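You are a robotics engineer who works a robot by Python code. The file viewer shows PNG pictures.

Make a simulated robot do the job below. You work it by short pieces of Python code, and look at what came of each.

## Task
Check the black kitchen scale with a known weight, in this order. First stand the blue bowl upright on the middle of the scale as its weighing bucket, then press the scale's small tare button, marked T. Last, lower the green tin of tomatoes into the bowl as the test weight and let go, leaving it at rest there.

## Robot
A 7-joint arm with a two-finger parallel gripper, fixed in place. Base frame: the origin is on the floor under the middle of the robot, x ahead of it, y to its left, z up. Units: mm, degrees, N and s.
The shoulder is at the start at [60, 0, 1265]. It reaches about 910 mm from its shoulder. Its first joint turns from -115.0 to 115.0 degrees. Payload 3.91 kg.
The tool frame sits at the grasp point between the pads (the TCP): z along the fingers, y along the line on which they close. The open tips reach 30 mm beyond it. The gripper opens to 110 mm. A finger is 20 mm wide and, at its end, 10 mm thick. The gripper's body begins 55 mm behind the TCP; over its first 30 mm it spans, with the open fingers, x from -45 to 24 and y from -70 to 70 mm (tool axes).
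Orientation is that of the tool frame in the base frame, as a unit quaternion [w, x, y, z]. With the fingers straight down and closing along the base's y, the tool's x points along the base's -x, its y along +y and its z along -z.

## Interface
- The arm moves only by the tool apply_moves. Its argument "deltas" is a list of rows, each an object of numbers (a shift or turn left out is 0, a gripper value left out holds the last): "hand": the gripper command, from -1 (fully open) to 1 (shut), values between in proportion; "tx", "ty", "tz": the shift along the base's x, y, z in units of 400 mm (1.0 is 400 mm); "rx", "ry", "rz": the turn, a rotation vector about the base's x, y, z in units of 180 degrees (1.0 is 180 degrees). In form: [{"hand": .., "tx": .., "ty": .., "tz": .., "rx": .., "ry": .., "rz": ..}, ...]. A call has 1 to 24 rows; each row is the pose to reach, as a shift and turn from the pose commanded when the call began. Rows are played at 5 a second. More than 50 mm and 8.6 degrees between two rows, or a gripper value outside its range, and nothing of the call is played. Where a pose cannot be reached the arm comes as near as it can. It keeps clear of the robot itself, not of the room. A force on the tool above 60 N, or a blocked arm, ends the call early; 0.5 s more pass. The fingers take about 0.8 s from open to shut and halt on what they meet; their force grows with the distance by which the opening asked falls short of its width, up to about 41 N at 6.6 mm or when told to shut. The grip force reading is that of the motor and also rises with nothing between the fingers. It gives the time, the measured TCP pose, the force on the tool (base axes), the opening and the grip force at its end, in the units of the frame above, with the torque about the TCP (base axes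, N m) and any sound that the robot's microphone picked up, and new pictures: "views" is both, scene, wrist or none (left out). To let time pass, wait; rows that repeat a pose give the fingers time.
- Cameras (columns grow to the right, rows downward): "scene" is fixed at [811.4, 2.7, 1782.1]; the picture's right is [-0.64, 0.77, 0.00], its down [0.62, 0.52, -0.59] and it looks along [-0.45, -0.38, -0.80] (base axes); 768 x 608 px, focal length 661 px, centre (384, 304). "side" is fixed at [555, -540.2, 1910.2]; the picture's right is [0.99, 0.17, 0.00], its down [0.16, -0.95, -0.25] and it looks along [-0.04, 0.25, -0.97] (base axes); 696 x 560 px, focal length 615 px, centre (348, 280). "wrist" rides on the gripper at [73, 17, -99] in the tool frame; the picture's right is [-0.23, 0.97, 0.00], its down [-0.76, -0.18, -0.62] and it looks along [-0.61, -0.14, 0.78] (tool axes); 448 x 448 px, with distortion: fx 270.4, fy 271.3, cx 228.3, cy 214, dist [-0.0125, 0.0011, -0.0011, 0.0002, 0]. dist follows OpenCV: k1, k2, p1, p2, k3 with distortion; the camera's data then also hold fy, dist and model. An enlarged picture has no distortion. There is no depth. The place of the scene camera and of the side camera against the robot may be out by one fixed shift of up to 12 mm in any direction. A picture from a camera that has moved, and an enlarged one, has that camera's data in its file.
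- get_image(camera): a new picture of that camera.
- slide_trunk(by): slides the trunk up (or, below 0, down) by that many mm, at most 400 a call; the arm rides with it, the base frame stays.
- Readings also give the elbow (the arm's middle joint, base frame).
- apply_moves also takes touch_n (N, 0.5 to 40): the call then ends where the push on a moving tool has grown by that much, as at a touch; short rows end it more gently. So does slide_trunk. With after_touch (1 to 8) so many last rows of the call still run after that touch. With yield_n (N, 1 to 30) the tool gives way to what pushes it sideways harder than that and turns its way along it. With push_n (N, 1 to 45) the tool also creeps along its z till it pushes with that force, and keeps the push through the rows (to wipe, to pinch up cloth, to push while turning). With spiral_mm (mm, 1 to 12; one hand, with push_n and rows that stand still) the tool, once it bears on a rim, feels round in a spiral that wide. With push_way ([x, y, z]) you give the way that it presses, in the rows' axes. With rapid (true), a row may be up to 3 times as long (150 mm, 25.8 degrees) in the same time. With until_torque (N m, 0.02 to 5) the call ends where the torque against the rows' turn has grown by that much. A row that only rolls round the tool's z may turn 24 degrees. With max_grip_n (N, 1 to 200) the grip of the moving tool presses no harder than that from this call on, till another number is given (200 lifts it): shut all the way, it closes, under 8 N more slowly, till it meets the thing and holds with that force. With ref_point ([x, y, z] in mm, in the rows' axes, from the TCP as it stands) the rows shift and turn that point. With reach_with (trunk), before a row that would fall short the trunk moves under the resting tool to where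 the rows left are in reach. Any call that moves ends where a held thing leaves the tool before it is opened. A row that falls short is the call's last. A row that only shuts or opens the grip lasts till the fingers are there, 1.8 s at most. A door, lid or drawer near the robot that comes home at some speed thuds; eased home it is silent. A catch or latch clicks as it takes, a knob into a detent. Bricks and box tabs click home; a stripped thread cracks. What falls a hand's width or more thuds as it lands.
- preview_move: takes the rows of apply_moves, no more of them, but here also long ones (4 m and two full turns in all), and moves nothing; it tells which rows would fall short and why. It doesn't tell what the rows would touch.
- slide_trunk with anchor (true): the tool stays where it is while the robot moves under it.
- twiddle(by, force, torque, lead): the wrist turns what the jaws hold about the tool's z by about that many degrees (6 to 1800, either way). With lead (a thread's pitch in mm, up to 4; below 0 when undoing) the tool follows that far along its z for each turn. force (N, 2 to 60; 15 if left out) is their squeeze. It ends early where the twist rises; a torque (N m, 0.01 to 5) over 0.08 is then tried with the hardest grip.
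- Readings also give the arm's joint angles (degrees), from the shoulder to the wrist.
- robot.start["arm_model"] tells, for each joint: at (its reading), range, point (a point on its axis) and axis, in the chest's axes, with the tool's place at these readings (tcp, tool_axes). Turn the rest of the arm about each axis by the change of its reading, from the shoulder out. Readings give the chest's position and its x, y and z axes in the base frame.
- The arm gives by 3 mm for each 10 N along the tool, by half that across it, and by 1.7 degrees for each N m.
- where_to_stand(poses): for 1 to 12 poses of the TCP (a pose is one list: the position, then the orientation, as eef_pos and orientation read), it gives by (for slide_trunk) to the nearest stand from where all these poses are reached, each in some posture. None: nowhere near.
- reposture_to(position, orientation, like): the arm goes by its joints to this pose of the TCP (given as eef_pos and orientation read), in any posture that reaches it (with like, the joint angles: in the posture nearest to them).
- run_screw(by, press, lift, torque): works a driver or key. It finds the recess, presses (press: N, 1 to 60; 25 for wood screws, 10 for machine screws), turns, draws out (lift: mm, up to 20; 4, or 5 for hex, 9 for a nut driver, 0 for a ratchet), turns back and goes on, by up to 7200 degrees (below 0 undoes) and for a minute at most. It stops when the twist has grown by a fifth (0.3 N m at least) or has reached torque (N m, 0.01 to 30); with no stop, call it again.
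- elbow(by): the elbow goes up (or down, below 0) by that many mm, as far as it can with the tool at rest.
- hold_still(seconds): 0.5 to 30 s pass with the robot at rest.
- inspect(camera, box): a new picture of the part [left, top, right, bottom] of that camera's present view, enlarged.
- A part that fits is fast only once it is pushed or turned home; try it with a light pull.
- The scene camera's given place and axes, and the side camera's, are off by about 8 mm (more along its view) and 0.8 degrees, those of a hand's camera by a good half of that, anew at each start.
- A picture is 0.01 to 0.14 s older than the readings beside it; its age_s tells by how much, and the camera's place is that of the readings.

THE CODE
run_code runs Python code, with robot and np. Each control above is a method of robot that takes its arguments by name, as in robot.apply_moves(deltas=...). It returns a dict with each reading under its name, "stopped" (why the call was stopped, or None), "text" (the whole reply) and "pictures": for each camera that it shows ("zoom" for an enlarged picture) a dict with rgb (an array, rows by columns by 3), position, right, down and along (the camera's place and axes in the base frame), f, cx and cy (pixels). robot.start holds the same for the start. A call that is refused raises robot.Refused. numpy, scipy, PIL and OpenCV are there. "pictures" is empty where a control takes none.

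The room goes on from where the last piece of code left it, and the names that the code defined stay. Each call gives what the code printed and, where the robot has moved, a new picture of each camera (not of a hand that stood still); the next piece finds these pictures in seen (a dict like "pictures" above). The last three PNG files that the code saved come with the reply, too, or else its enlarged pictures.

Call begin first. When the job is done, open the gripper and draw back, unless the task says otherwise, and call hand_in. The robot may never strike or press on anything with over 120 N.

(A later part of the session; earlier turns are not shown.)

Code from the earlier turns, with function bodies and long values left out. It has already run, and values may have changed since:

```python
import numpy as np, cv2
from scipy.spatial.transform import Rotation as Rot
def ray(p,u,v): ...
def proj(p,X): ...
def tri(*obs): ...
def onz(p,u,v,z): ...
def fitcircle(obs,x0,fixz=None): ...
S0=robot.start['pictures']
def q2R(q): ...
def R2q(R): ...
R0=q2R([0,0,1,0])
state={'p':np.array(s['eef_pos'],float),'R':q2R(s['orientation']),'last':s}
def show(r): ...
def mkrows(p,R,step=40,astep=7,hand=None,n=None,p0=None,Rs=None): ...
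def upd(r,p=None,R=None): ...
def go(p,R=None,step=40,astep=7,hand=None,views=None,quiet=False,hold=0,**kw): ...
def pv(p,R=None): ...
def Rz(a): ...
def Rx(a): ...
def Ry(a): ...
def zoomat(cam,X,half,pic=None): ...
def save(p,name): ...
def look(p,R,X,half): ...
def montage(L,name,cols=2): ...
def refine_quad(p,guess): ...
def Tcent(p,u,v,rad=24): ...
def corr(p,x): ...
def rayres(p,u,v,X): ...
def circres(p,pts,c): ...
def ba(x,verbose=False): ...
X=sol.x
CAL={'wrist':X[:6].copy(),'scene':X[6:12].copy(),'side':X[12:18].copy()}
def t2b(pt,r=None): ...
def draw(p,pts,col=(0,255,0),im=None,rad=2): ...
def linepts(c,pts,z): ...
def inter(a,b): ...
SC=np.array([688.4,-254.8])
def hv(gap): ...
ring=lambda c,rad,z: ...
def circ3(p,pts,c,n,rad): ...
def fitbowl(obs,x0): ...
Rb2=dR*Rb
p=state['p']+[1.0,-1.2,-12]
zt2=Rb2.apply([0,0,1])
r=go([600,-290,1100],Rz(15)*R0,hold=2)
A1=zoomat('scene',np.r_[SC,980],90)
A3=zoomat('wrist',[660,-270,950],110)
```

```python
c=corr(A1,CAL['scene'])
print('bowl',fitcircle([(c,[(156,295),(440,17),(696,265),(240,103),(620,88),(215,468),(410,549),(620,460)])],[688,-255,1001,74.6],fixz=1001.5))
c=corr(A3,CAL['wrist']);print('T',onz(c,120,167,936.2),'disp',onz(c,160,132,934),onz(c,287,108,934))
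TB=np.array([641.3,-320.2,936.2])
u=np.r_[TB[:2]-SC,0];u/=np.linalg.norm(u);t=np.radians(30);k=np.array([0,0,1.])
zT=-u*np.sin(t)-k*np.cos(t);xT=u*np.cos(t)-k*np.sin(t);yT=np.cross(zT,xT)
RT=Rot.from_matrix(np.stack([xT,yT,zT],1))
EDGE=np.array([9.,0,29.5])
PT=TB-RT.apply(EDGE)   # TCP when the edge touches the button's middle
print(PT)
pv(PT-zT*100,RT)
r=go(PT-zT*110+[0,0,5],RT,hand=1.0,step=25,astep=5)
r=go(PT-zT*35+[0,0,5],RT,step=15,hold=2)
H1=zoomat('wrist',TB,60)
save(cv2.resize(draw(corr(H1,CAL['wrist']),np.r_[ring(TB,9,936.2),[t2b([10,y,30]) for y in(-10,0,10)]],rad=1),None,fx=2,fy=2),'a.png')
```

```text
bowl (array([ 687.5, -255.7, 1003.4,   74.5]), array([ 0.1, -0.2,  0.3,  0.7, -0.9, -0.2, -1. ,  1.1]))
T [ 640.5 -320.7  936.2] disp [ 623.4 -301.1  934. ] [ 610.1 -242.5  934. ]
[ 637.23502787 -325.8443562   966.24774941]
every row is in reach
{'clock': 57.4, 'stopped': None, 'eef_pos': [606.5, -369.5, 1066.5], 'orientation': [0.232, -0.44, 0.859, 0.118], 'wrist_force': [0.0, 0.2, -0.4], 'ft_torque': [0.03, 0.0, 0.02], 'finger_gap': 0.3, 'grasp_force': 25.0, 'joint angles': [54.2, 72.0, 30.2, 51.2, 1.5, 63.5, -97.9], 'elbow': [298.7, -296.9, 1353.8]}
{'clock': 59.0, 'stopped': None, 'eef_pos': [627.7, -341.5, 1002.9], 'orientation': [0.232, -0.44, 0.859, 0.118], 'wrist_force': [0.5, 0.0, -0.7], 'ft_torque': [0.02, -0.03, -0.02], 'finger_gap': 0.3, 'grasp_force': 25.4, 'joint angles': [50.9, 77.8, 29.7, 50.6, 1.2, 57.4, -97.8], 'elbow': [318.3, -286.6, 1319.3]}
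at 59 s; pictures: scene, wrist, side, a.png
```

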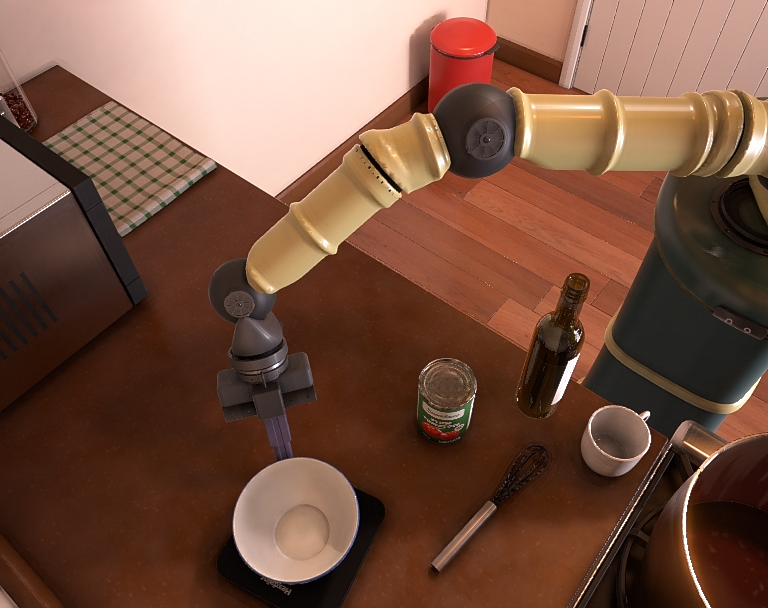

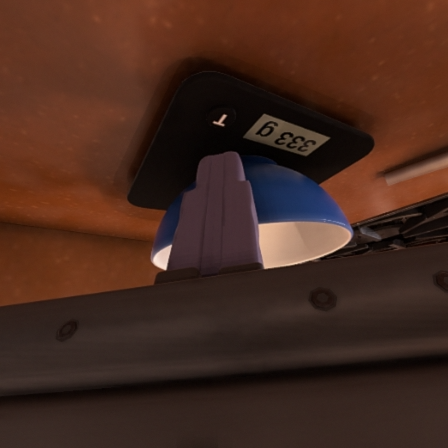

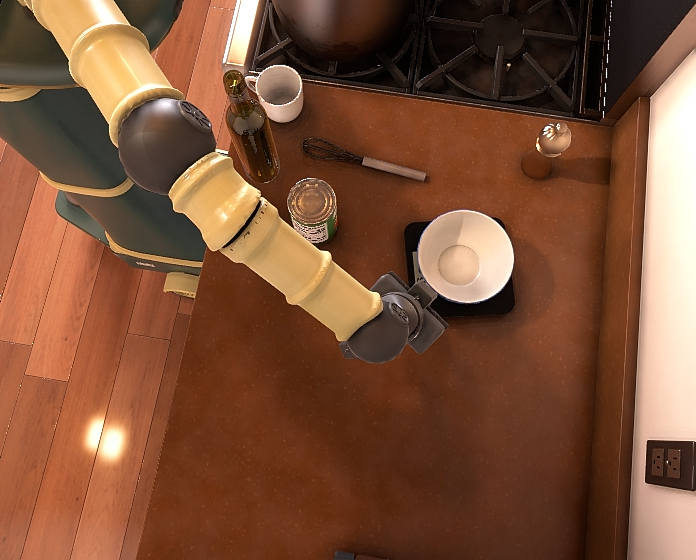

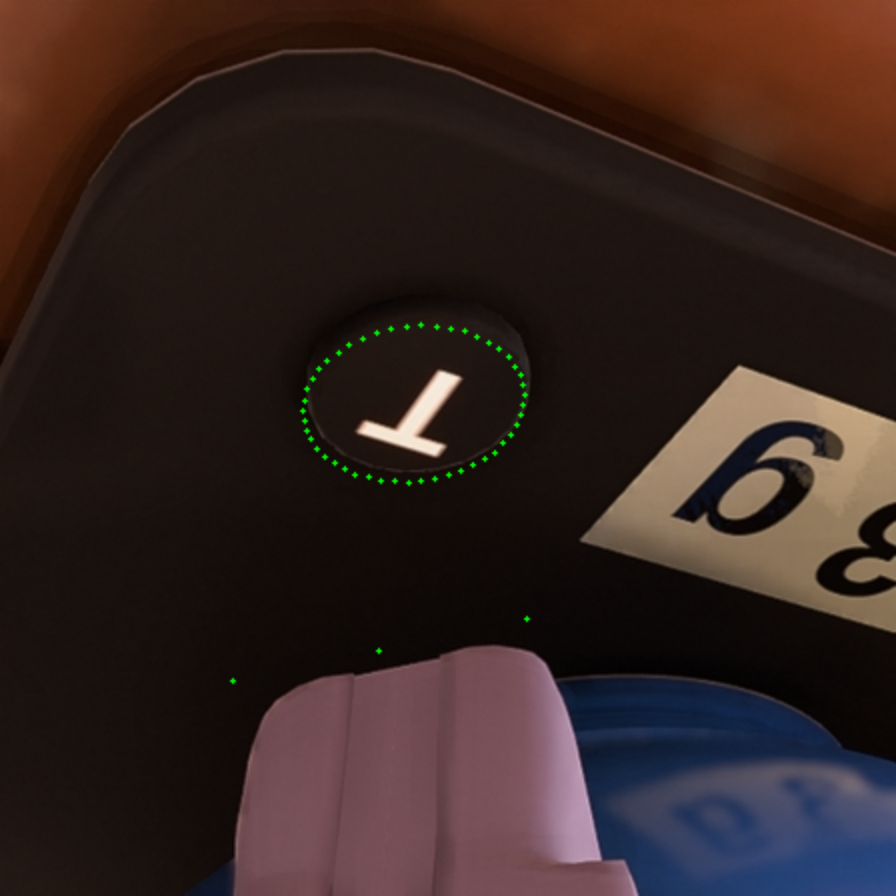

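```python
PT2=PT+u*1.0
r=go(PT2+[0,0,5],RT,step=5,touch_n=3,hold=2)
H2=zoomat('wrist',TB,90)
save(cv2.resize(draw(corr(H2,CAL['wrist']),np.r_[ring(TB,9,936.2)[::3]],rad=1),None,fx=2,fy=2),'a.png')
```

```text
{'clock': 61.1, 'stopped': None, 'eef_pos': [637.2, -325.9, 968.9], 'orientation': [0.231, -0.44, 0.86, 0.117], 'wrist_force': [-0.7, 0.0, 0.7], 'ft_torque': [0.01, -0.04, -0.02], 'finger_gap': 0.3, 'grasp_force': 25.0, 'joint angles': [49.0, 81.1, 29.5, 48.9, 1.0, 55.3, -97.8], 'elbow': [330.4, -278.2, 1293.6]}
at 61 s; pictures: scene, wrist, side, a.png
```

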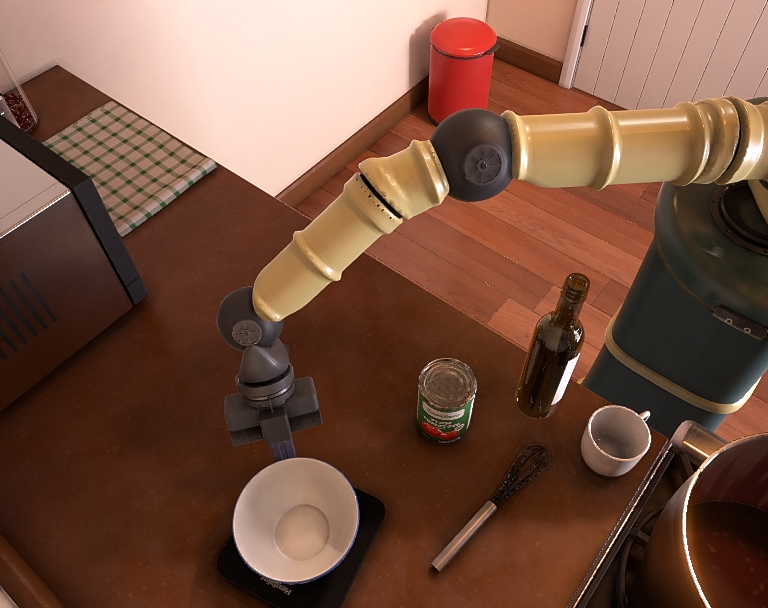

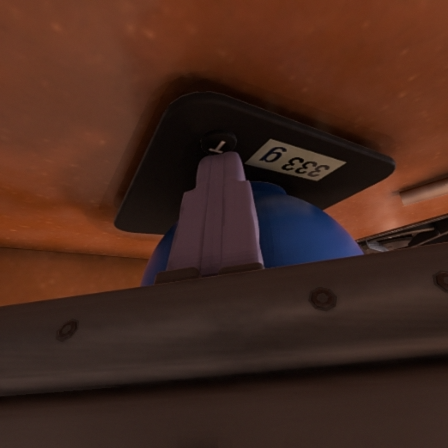

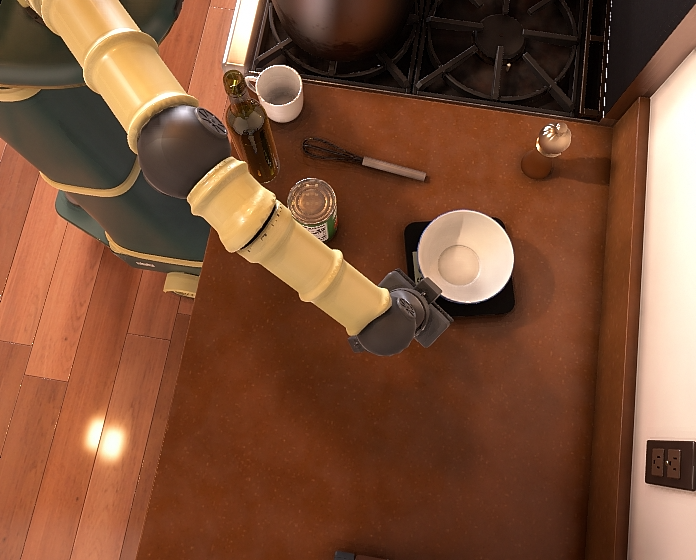

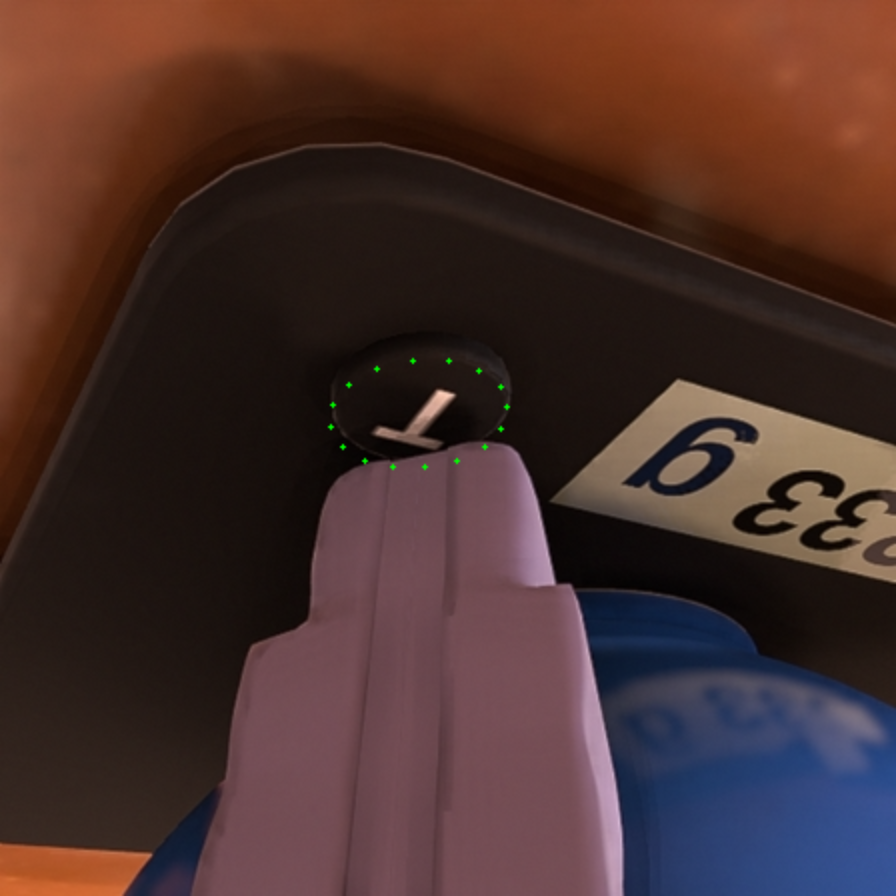

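```python
r=go(state['p']+u*1.5,RT,hold=1,quiet=True)
p0=state['p'].copy()
rows=[{'tz':-i*0.8/400} for i in range(1,14)]
d=-13*0.8
rows+=[{'tz':d/400},{'tz':(d+4)/400},{'tz':(d+8)/400},{'tz':(d+8)/400}]
r=robot.apply_moves(deltas=rows,touch_n=5,after_touch=4);print(r['text']);upd(r)
r=robot.hold_still(seconds=1.5);print(r['text'])
H3=zoomat('wrist',TB+[-10,20,0],100)
```

```text
clock: 65.4
eef_pos: [635.4, -328.0, 971.6]
orientation: [0.232, -0.44, 0.86, 0.117]
wrist_force: [-0.1, 0.0, 0.0]
ft_torque: [-0.01, 0.02, 0.01]
finger_gap: 0.3
grasp_force: 24.7
joint angles: [49.2, 81.1, 29.5, 48.6, 1.0, 55.6, -97.9]
elbow: [328.2, -283.1, 1293.9]
joints allow a turn about the tool's z of: [290.0, -90.0]
a touch in row 12; it went on from row 14
trunk travel left (down, up): [-850.0, 140.0]
chest position: [-0.6, 0.1, 1265.6]
chest axes: [[1.0, -0.0001, -0.0001], [0.0001, 1.0, 0.0], [0.0001, 0.0, 1.0]]
heard: click
clock: 66.9
eef_pos: [635.6, -328.0, 971.6]
orientation: [0.232, -0.44, 0.859, 0.118]
wrist_force: [0.0, -0.5, -0.4]
mean force: [-0.01, 0.04, 0.15]
ft_torque: [-0.01, -0.02, 0.02]
finger_gap: 0.3
grasp_force: 25.2
joint angles: [49.2, 81.1, 29.5, 48.6, 1.0, 55.6, -97.9]
elbow: [328.2, -283.1, 1293.9]
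trunk travel left (down, up): [-850.0, 140.0]
chest position: [-0.4, -0.0, 1265.6]
chest axes: [[1.0, -0.0001, -0.0002], [0.0001, 1.0, 0.0001], [0.0002, -0.0001, 1.0]]
at 67 s; pictures: scene, wrist, side, 104_zoom.png
```

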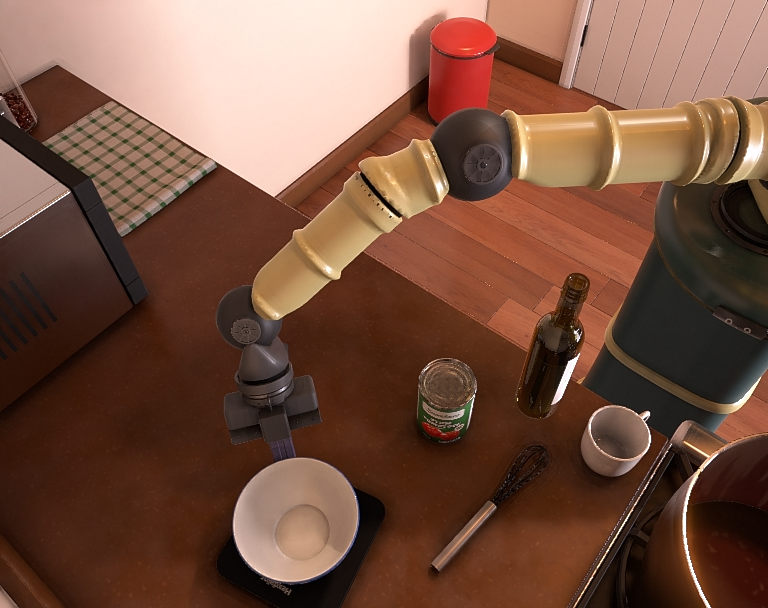

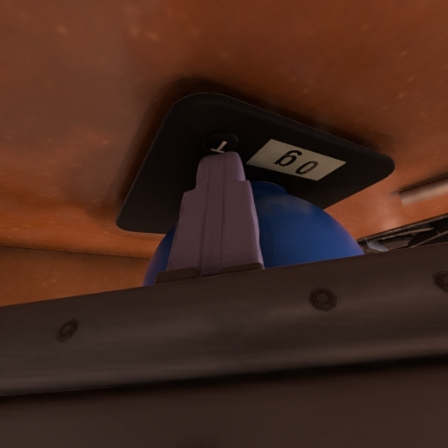

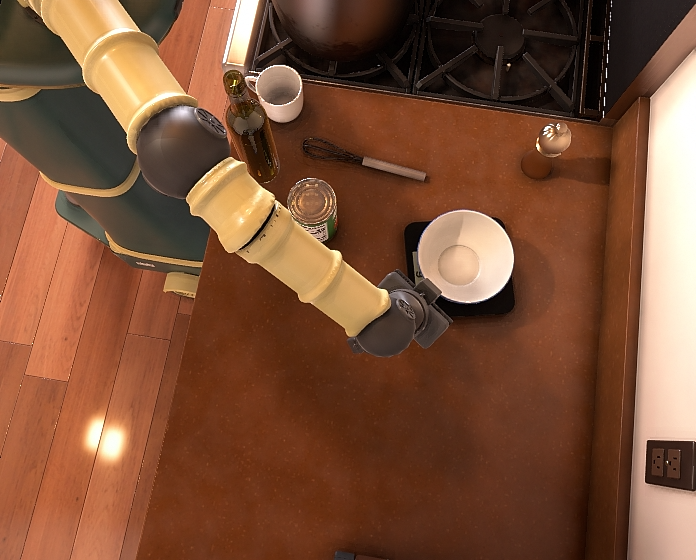

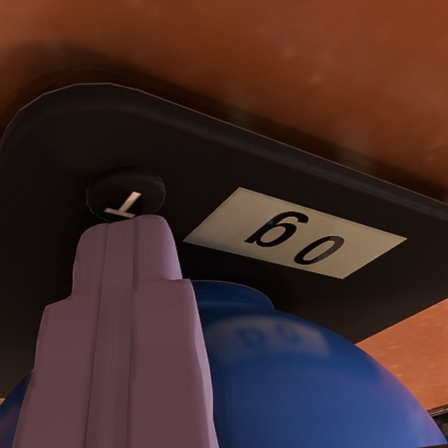

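```python
sc0=corr(S0['scene'],CAL['scene']);sd0=corr(S0['side'],CAL['side'])
print('bottle top',tri((sc0,577,281),(sd0,233,77)))
r=go(state['p']-zT*40+u*3,RT,step=10)
r=go(state['p']-zT*80,RT,step=25)
TIN=X[37:40].copy()
Rc=Rz(100)*R0
pv([TIN[0],TIN[1],1010],Rc)
r=go([500,-290,1130],Rc,hand=-1.0,step=25,astep=5)
r=go([TIN[0],TIN[1]-15,1110],Rc,step=15,hold=2)
K1=zoomat('wrist',TIN-[0,0,20],100)
save(cv2.resize(draw(corr(K1,CAL['wrist']),ring(TIN,37.5,TIN[2]),rad=1),None,fx=2,fy=2),'a.png')
```

```text
bottle top (array([ 333.9, -130.8, 1200.1]), [0.9, 0.9])
{'clock': 68.3, 'stopped': None, 'eef_pos': [623.2, -345.2, 1006.2], 'orientation': [0.229, -0.44, 0.861, 0.117], 'wrist_force': [0.8, 0.1, -0.7], 'ft_torque': [-0.01, 0.01, -0.02], 'finger_gap': 0.3, 'grasp_force': 25.2, 'joint angles': [51.2, 77.3, 29.4, 50.4, 0.9, 58.2, -97.7], 'elbow': [316.6, -289.6, 1320.3]}
{'clock': 69.7, 'stopped': None, 'eef_pos': [599.8, -377.9, 1076.6], 'orientation': [0.229, -0.44, 0.861, 0.117], 'wrist_force': [0.5, 0.1, 0.5], 'ft_torque': [0.0, 0.0, 0.03], 'finger_gap': 0.3, 'grasp_force': 25.8, 'joint angles': [54.9, 71.1, 30.0, 50.9, 1.3, 64.8, -97.9], 'elbow': [292.3, -297.5, 1361.4]}
every row is in reach
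{'clock': 72.3, 'stopped': None, 'eef_pos': [502.2, -289.2, 1131.1], 'orientation': [0.001, 0.765, -0.643, 0.0], 'wrist_force': [-0.2, 0.5, 0.4], 'ft_torque': [0.0, -0.01, 0.02], 'finger_gap': 110.1, 'grasp_force': 0.2, 'joint angles': [49.6, 43.6, 25.2, 94.7, -23.8, 47.2, -114.1], 'elbow': [261.1, -212.5, 1519.9]}
{'clock': 74.0, 'stopped': None, 'eef_pos': [442.0, -231.5, 1110.4], 'orientation': [0.001, 0.766, -0.643, 0.0], 'wrist_force': [0.3, -1.5, -0.4], 'ft_torque': [0.01, -0.01, 0.02], 'finger_gap': 110.1, 'grasp_force': 0.0, 'joint angles': [48.6, 36.9, 23.5, 113.9, -25.6, 34.1, -107.8], 'elbow': [243.3, -189.0, 1555.2]}
at 74 s; pictures: scene, wrist, side, a.png
```

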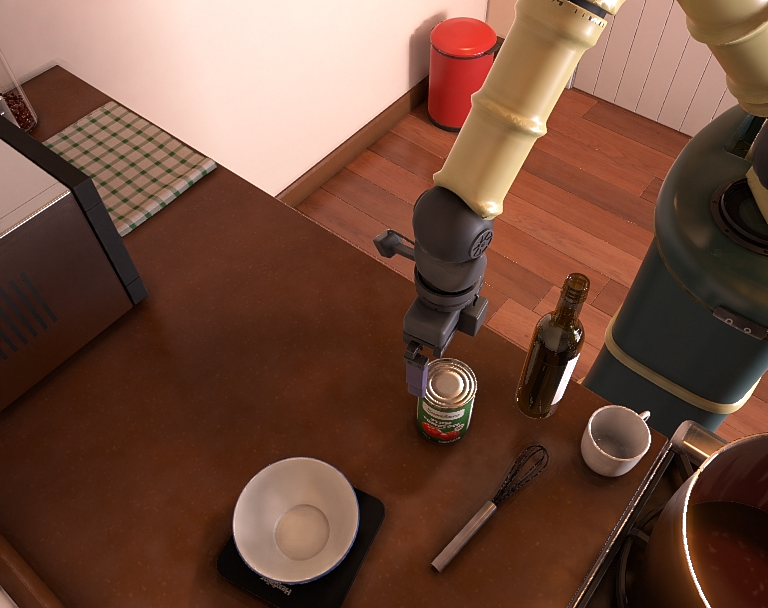

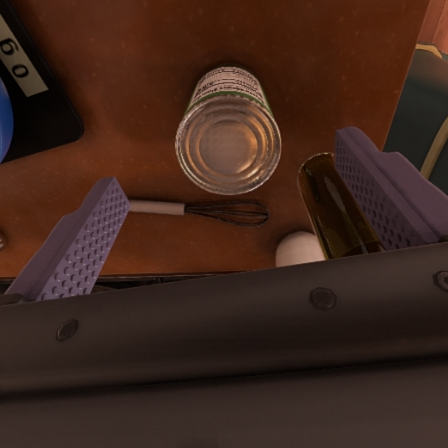

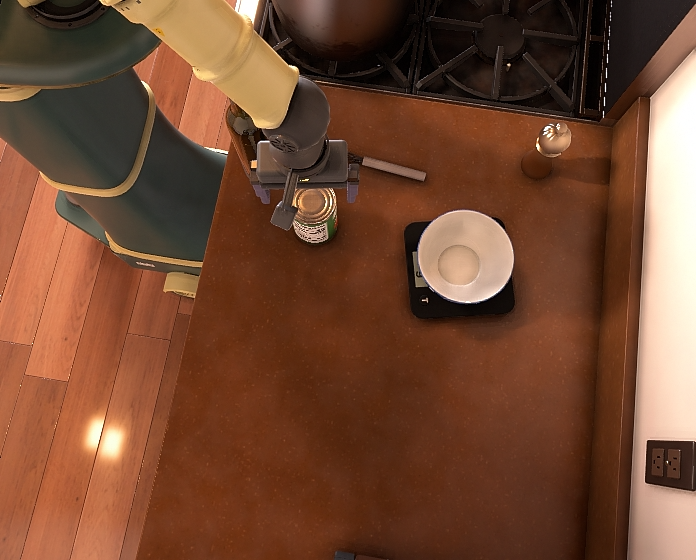

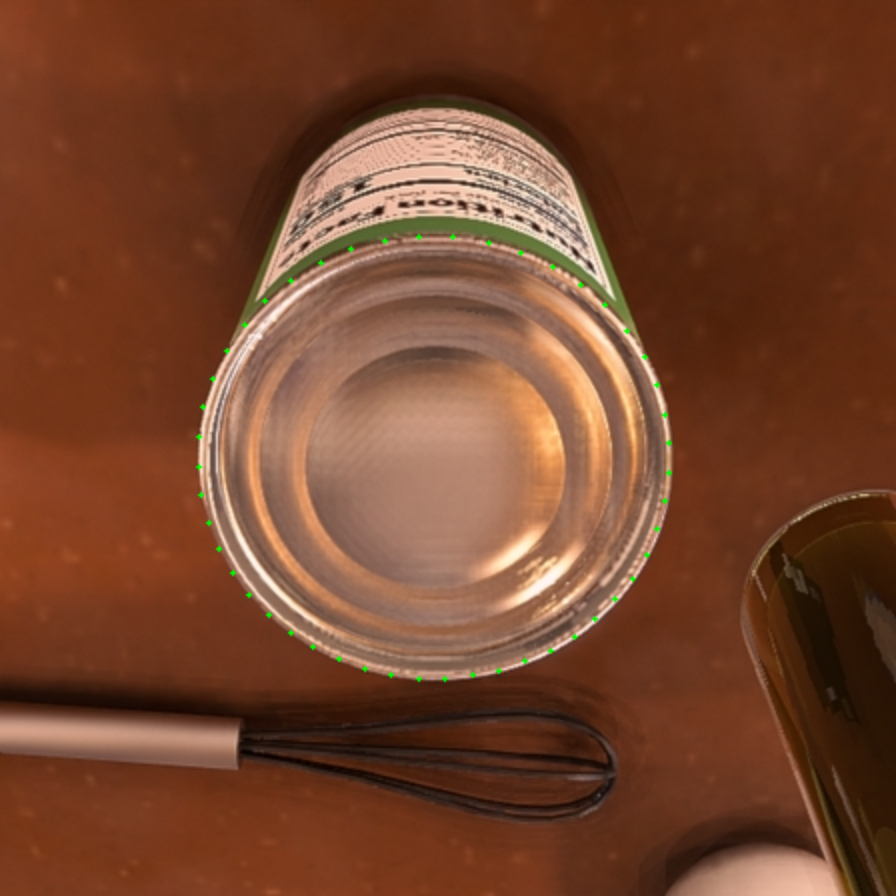

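```python
r=go([TIN[0],TIN[1],1075],Rc,step=12,touch_n=4)
if r['stopped'] is None: r=go([TIN[0],TIN[1],1007],Rc,step=10,touch_n=4,hold=1)
if r['stopped'] is None:
    r=robot.apply_moves(deltas=[{'hand':hv(g)} for g in (98,88,82,82)]);show(r)
    r=robot.apply_moves(deltas=[{'hand':1.0}]*4,max_grip_n=35);show(r)
    Pg=np.array(r['eef_pos'])
    r=go(state['p']+[0,0,25],Rc,step=5,hold=4)
```

```text
{'clock': 76.0, 'stopped': None, 'eef_pos': [442.7, -214.0, 1075.6], 'orientation': [0.001, 0.766, -0.643, 0.0], 'wrist_force': [0.0, -0.9, 0.1], 'ft_torque': [0.0, -0.01, -0.01], 'finger_gap': 110.1, 'grasp_force': 0.0, 'joint angles': [44.5, 40.2, 20.2, 116.1, -28.3, 28.4, -103.5], 'elbow': [268.2, -184.3, 1540.2]}
{'clock': 79.4, 'stopped': None, 'eef_pos': [443.0, -216.2, 1008.7], 'orientation': [0.001, 0.766, -0.643, 0.0], 'wrist_force': [0.5, -0.1, 0.0], 'ft_torque': [-0.01, -0.02, -0.03], 'finger_gap': 110.1, 'grasp_force': 0.1, 'joint angles': [40.0, 48.6, 14.0, 115.3, -32.5, 19.9, -99.7], 'elbow': [303.1, -196.7, 1498.4]}
{'clock': 80.8, 'stopped': None, 'eef_pos': [443.5, -215.8, 1008.8], 'orientation': [0.001, 0.766, -0.643, 0.0], 'wrist_force': [-0.2, 0.3, -0.3], 'ft_torque': [-0.03, 0.02, -0.04], 'finger_gap': 81.9, 'grasp_force': 0.0, 'joint angles': [39.9, 48.6, 14.0, 115.2, -32.5, 20.0, -99.6], 'elbow': [303.1, -196.7, 1498.4]}
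{'clock': 82.6, 'stopped': None, 'eef_pos': [443.2, -215.9, 1008.7], 'orientation': [0.001, 0.766, -0.643, 0.0], 'wrist_force': [-1.0, -0.5, 0.1], 'ft_torque': [0.0, -0.07, 0.0], 'finger_gap': 74.7, 'grasp_force': 32.2, 'joint angles': [40.0, 48.6, 14.0, 115.3, -32.5, 20.0, -99.7], 'elbow': [307.0, -194.1, 1494.1]}
{'clock': 84.5, 'stopped': None, 'eef_pos': [441.6, -215.2, 1033.0], 'orientation': [0.002, 0.766, -0.643, -0.002], 'wrist_force': [0.4, -0.8, -3.6], 'ft_torque': [0.01, -0.02, 0.01], 'finger_gap': 74.7, 'grasp_force': 32.5, 'joint angles': [41.7, 45.3, 16.4, 115.9, -31.3, 23.3, -100.8], 'elbow': [289.4, -193.6, 1509.7]}
at 85 s; pictures: scene, wrist, side
```

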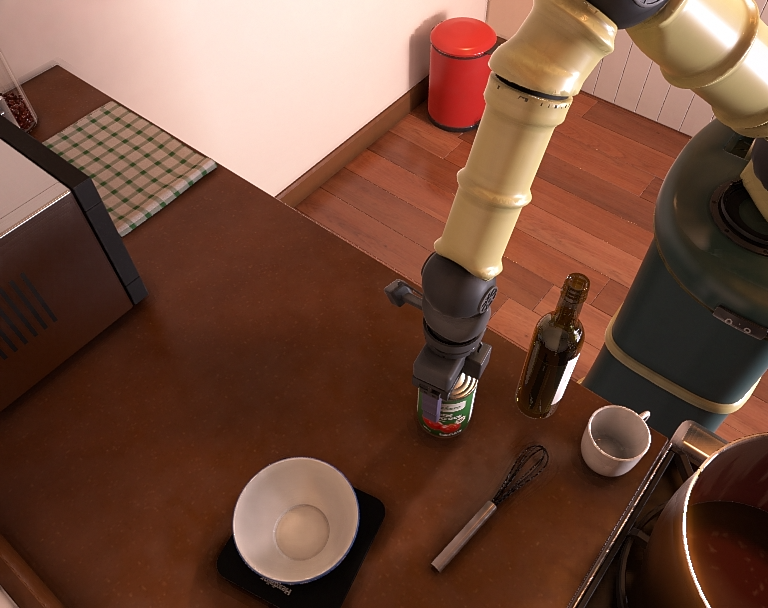

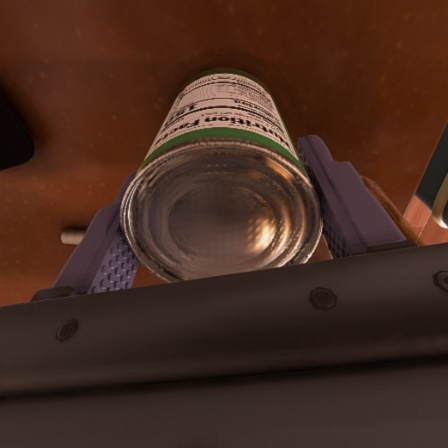

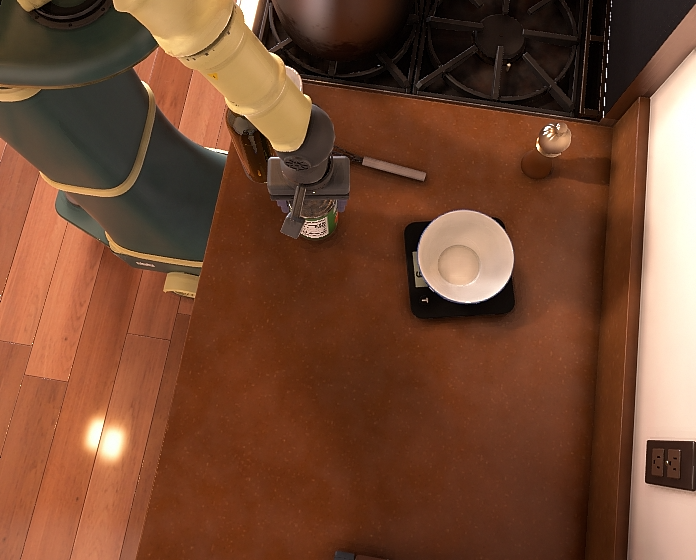

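```python
BW=np.array([687.7,-255.5])
r=go([TIN[0]+15,TIN[1]-12,1090],Rc,step=15)
r=go([540,-245,1132],Rc,step=15)
Rd=Rz(30)*R0
pv([BW[0],BW[1],1130],Rd)
r=go([BW[0],BW[1],1130],Rd,step=15,astep=5,hold=3)
K2=zoomat('scene',np.r_[BW,1030],100)
K3=robot.get_image(camera='wrist')['pictures']['wrist']
tp=np.array(r['eef_pos'])
im=draw(corr(K3,CAL['wrist']),np.r_[ring(tp,37.5,tp[2]+16),ring(tp,37.3,tp[2]-94),ring(BW,74.6,1001.5)],rad=1)
save(cv2.resize(im,None,fx=2,fy=2),'a.png');save(draw(corr(K2,CAL['scene']),np.r_[ring(tp,37.5,tp[2]+16),ring(tp,37.3,tp[2]-94),ring(BW,74.6,1001.5)],rad=1),'b.png')
```

```text
{'clock': 86.7, 'stopped': None, 'eef_pos': [458.2, -227.9, 1090.7], 'orientation': [0.002, 0.766, -0.643, -0.002], 'wrist_force': [-1.1, -0.2, -4.6], 'ft_torque': [0.01, 0.0, 0.01], 'finger_gap': 74.7, 'grasp_force': 32.7, 'joint angles': [46.2, 40.4, 22.4, 111.7, -27.2, 33.3, -105.4], 'elbow': [261.3, -192.0, 1540.2]}
{'clock': 88.6, 'stopped': None, 'eef_pos': [541.3, -244.5, 1131.6], 'orientation': [0.002, 0.766, -0.643, -0.002], 'wrist_force': [-0.2, -0.5, -4.2], 'ft_torque': [-0.01, -0.02, -0.02], 'finger_gap': 74.7, 'grasp_force': 31.6, 'joint angles': [43.0, 44.9, 25.4, 91.6, -23.9, 49.2, -108.2], 'elbow': [288.1, -193.4, 1517.9]}
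every row is in reach
{'clock': 92.2, 'stopped': None, 'eef_pos': [688.4, -255.3, 1129.9], 'orientation': [-0.003, -0.26, 0.966, 0.0], 'wrist_force': [-0.1, -0.6, -4.0], 'ft_torque': [0.01, 0.01, -0.02], 'finger_gap': 74.7, 'grasp_force': 32.1, 'joint angles': [24.8, 65.9, 8.8, 41.1, -8.6, 73.6, -48.8], 'elbow': [399.3, -151.1, 1390.7]}
at 92 s; pictures: scene, wrist, side, a.png, b.png
```

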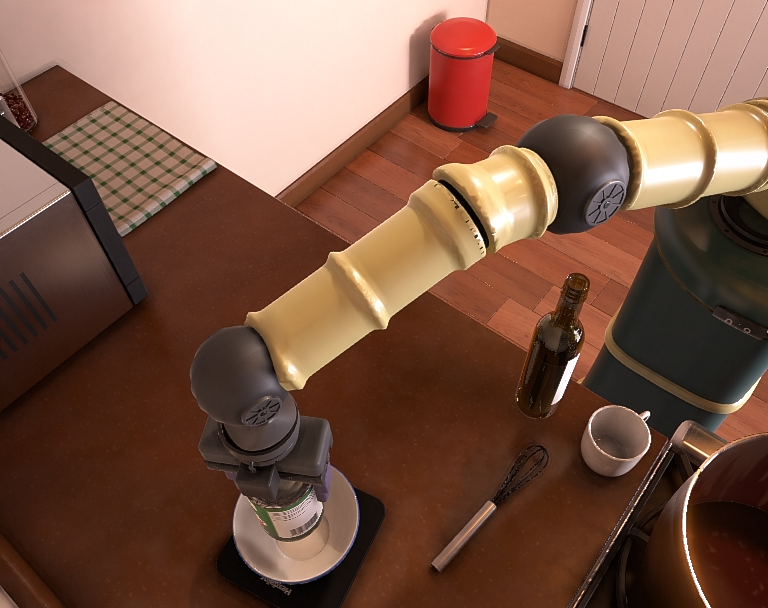

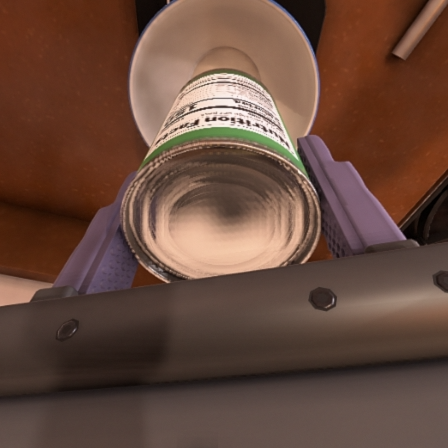

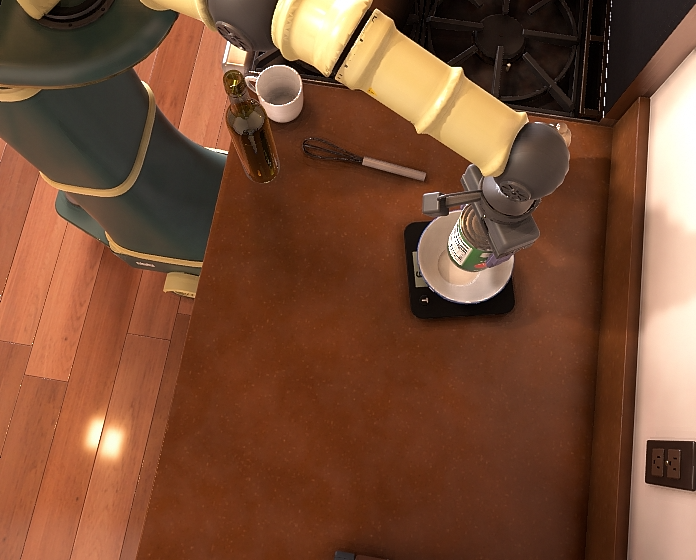

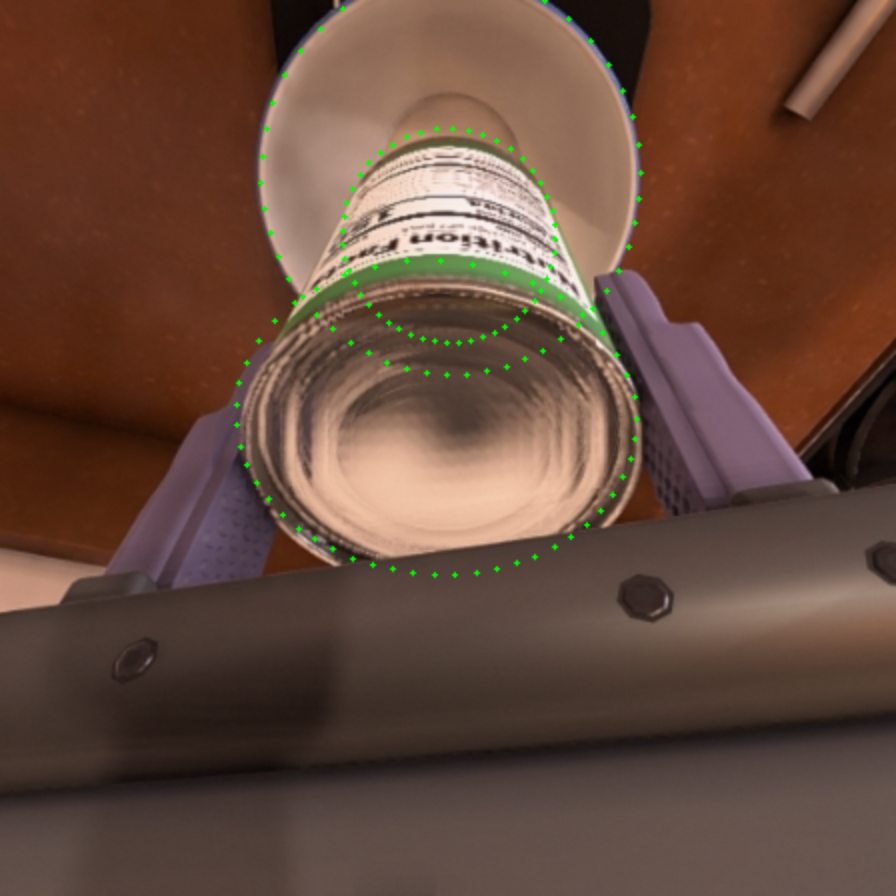

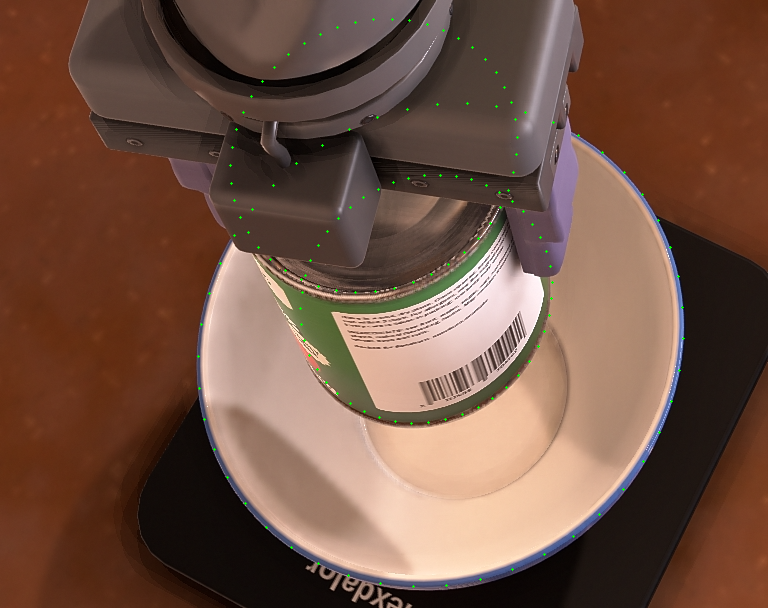

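```python
pc=BW+Rd.apply([2.0,0,0])[:2]+[-0.5,0]
r=go([*pc,1058],Rd,step=8,touch_n=3,hold=1)
if r['stopped'] is None:
    r=go([*pc,1034],Rd,step=1.0,touch_n=2.5)
r=robot.hold_still(seconds=1.0);show(r);state['last']=r
```

```text
{'clock': 95.9, 'stopped': None, 'eef_pos': [686.6, -257.0, 1057.9], 'orientation': [-0.003, -0.26, 0.966, 0.0], 'wrist_force': [0.1, 1.1, -4.3], 'ft_torque': [0.01, -0.03, 0.04], 'finger_gap': 74.7, 'grasp_force': 32.0, 'joint angles': [25.0, 70.5, 8.3, 44.6, -8.9, 65.6, -48.6], 'elbow': [407.3, -154.8, 1359.7]}
{'clock': 100.7, 'stopped': "stopped in row 21: the force on the tool changed by as much as was asked; the commanded pose now lies on the row's line, as far along as the tool got", 'eef_pos': [685.9, -256.9, 1039.3], 'orientation': [-0.003, -0.259, 0.966, -0.001], 'wrist_force': [-0.7, -0.2, -3.8], 'ft_torque': [-0.04, -0.02, -0.05], 'finger_gap': 74.7, 'grasp_force': 32.6, 'joint angles': [24.9, 72.4, 8.2, 43.9, -9.0, 64.4, -48.6], 'elbow': [406.5, -156.0, 1346.7]}
{'clock': 101.7, 'stopped': None, 'eef_pos': [685.9, -256.9, 1039.3], 'orientation': [-0.003, -0.259, 0.966, -0.001], 'wrist_force': [0.2, -0.4, -4.4], 'ft_torque': [0.0, 0.01, 0.0], 'finger_gap': 74.7, 'grasp_force': 32.1, 'joint angles': [24.9, 72.4, 8.2, 43.9, -9.0, 64.4, -48.6], 'elbow': [406.5, -156.0, 1346.7]}
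at 102 s; pictures: scene, wrist, side
```

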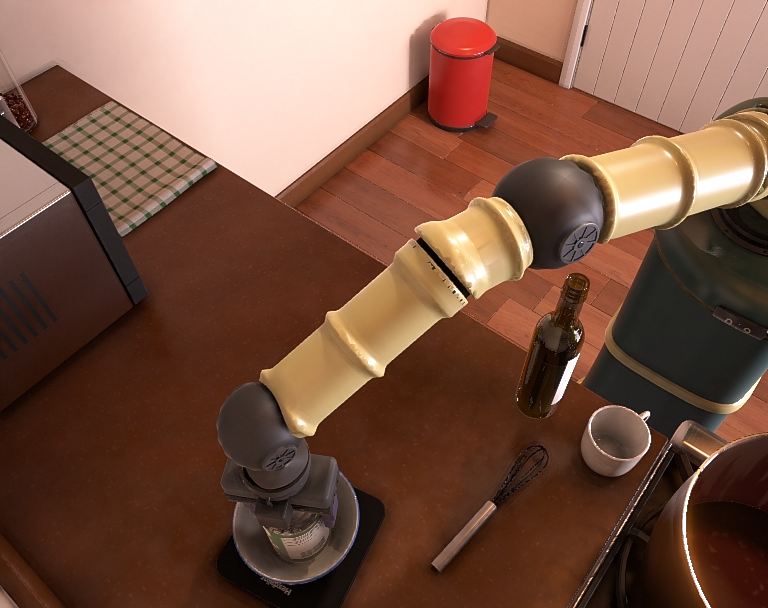

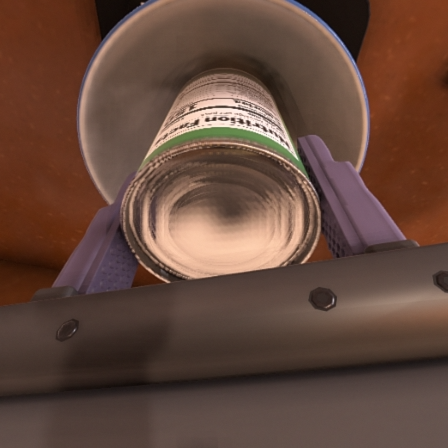

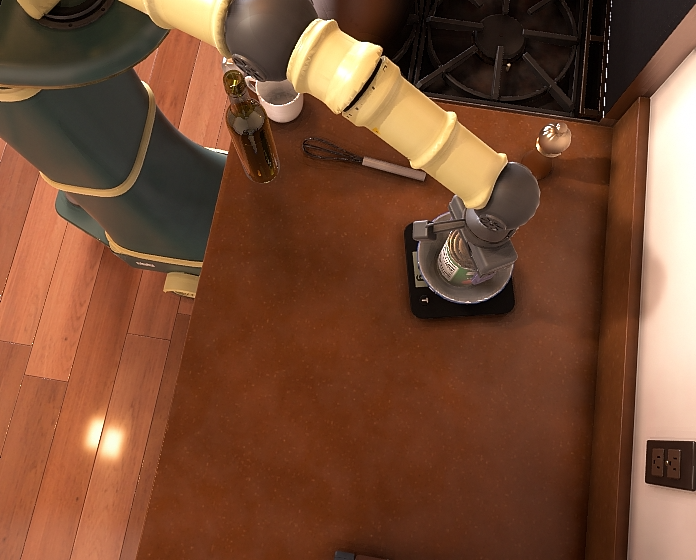

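```python
for i in range(8):
    r=go(state['p']+[0,0,-0.7],Rd,hold=4,quiet=True)
    print(r['eef_pos'],r['wrist_force'],r['ft_torque'])
    if r['wrist_force'][2]>0.0: break
```

```text
[686.1, -256.0, 1039.0] [-1.2, -0.5, -4.0] [-0.05, 0.02, 0.01]
[686.0, -256.2, 1038.8] [0.2, -1.9, -1.2] [-0.06, -0.06, -0.02]
[685.6, -257.8, 1038.4] [-0.9, -1.5, -0.1] [0.01, -0.01, 0.03]
[685.3, -257.7, 1038.4] [-0.8, -2.1, 0.9] [0.01, -0.04, -0.04]
at 106 s; pictures: scene, wrist, side
```

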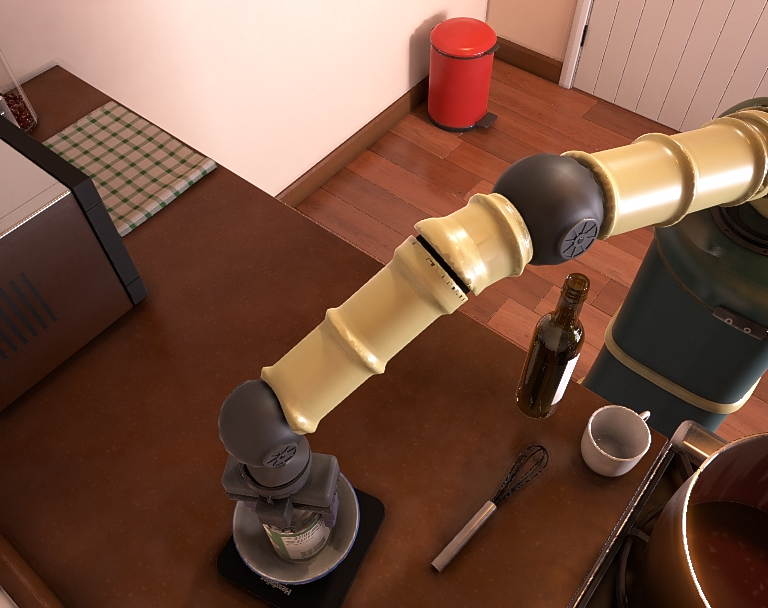

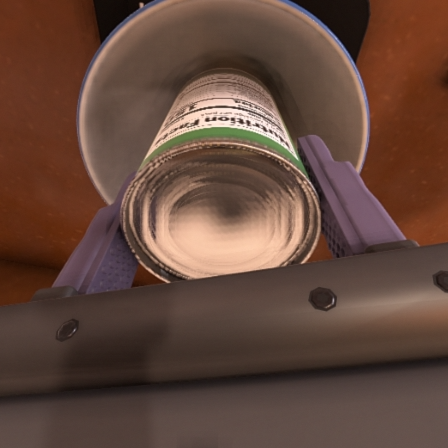

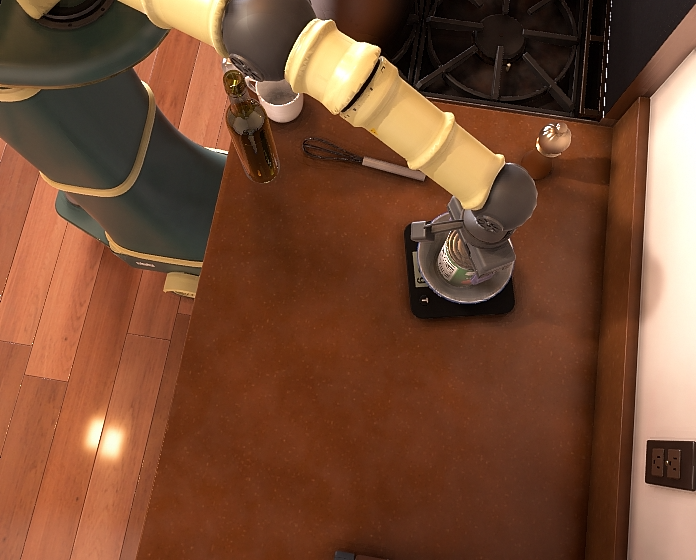

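```python
for i in range(5):
    h=robot.hold_still(seconds=0.8);f=np.array(h.get('mean force',h['wrist_force']))
    print(h['eef_pos'],f,h['ft_torque'])
    if np.hypot(*f[:2])<0.7 and -0.5<f[2]<2: break
    d=np.r_[np.clip(f[:2]*0.5,-1,1),np.clip((f[2]-0.7)*0.25,-0.7,0.4)]
    r=go(state['p']+d,Rd,hold=1,quiet=True)
```

```text
[685.3, -257.6, 1038.4] [ 0.43 -2.36  1.24] [-0.06, -0.1, -0.02]
[685.4, -257.7, 1038.4] [-0.29 -0.26  1.13] [0.02, 0.02, 0.0]
at 108 s; pictures: scene, wrist, side
```

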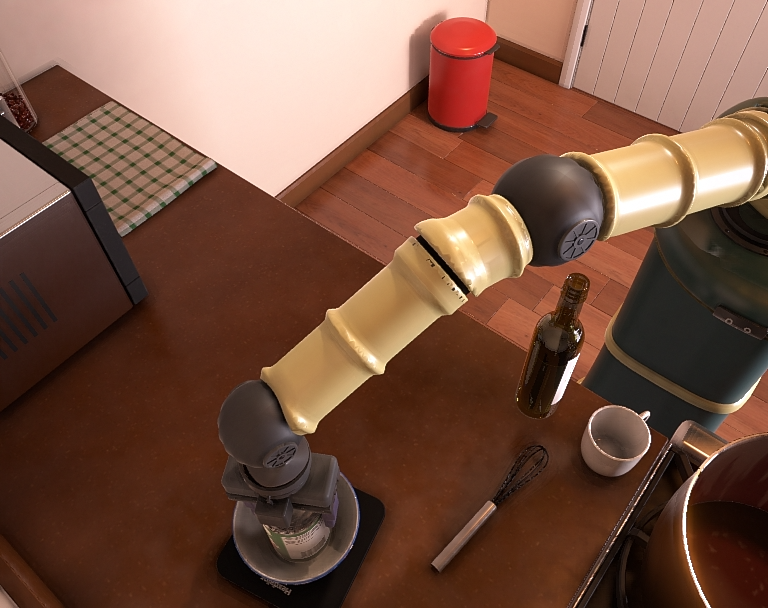

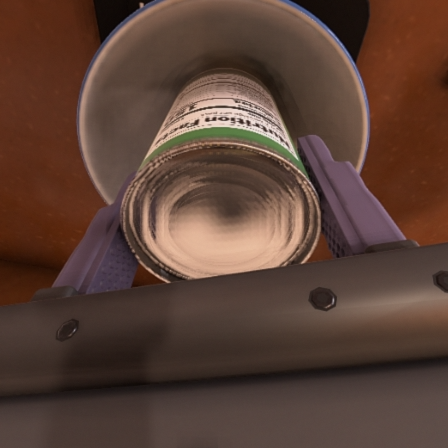

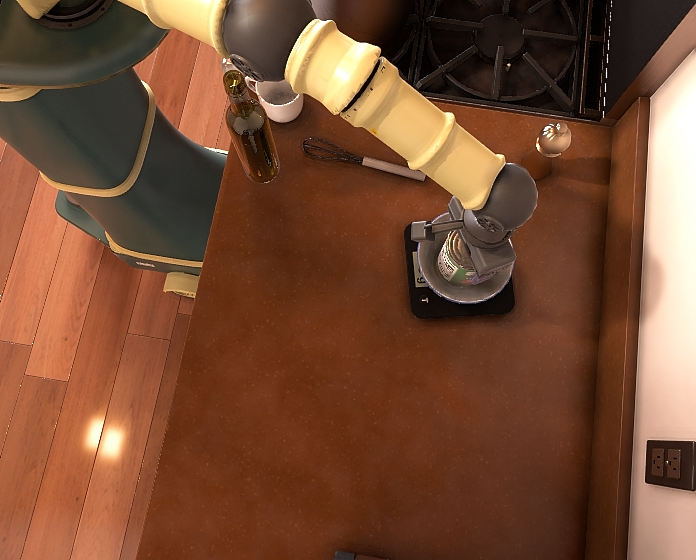

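```python
r=robot.apply_moves(deltas=[{'hand':hv(g)} for g in (73,77,81,86,92,100,100)]);show(r)
r=go(state['p']+[0,0,45],Rd,step=8,touch_n=3)
if r['stopped'] is None:
    r=go(state['p']+[0,0,45],Rd,step=15,hand=-1.0)
    r=go([565,-290,1130],Rz(15)*R0,step=20)
    r=robot.hold_still(seconds=3);show(r)
    F1=zoomat('wrist',[660,-262,975],85)
    F2=zoomat('scene',np.r_[BW,1000],100)
    F3=zoomat('side',np.r_[BW,1000],100)
```

```text
{'clock': 110.8, 'stopped': None, 'eef_pos': [685.8, -257.5, 1038.3], 'orientation': [0.0, -0.259, 0.966, 0.001], 'wrist_force': [-0.5, -0.3, 0.5], 'ft_torque': [0.02, 0.01, 0.0], 'finger_gap': 99.4, 'grasp_force': 0.1, 'joint angles': [25.1, 72.4, 8.4, 44.1, -8.8, 64.1, -48.8], 'elbow': [407.5, -158.1, 1345.7]}
{'clock': 113.2, 'stopped': None, 'eef_pos': [686.8, -256.2, 1081.8], 'orientation': [0.0, -0.259, 0.966, 0.001], 'wrist_force': [0.1, 0.6, 0.3], 'ft_torque': [-0.02, -0.01, 0.02], 'finger_gap': 99.4, 'grasp_force': 0.1, 'joint angles': [25.2, 68.7, 8.5, 44.1, -8.5, 67.8, -48.9], 'elbow': [401.2, -155.3, 1370.8]}
{'clock': 114.3, 'stopped': None, 'eef_pos': [686.3, -257.3, 1127.6], 'orientation': [0.0, -0.259, 0.966, 0.001], 'wrist_force': [-0.1, 0.2, 0.2], 'ft_torque': [-0.01, 0.05, -0.02], 'finger_gap': 109.6, 'grasp_force': 0.1, 'joint angles': [25.1, 65.9, 8.7, 41.9, -8.2, 72.8, -49.2], 'elbow': [398.3, -153.6, 1389.9]}
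{'clock': 116.3, 'stopped': None, 'eef_pos': [564.9, -288.5, 1129.6], 'orientation': [0.001, -0.13, 0.992, 0.002], 'wrist_force': [0.9, -0.2, 0.0], 'ft_torque': [0.01, -0.02, 0.0], 'finger_gap': 109.6, 'grasp_force': 0.0, 'joint angles': [33.2, 47.9, 5.7, 80.3, -5.0, 52.1, -41.2], 'elbow': [322.5, -166.8, 1499.0]}
{'clock': 119.3, 'stopped': None, 'eef_pos': [564.7, -288.7, 1129.8], 'orientation': [0.001, -0.13, 0.992, 0.002], 'wrist_force': [0.1, 0.9, -0.7], 'ft_torque': [0.02, 0.03, -0.01], 'finger_gap': 109.6, 'grasp_force': 0.1, 'joint angles': [33.2, 47.9, 5.7, 80.2, -5.0, 52.1, -41.2], 'elbow': [322.5, -166.8, 1499.0]}
at 119 s; pictures: scene, wrist, side, 147_zoom.png, 149_zoom.png, 151_zoom.png
```

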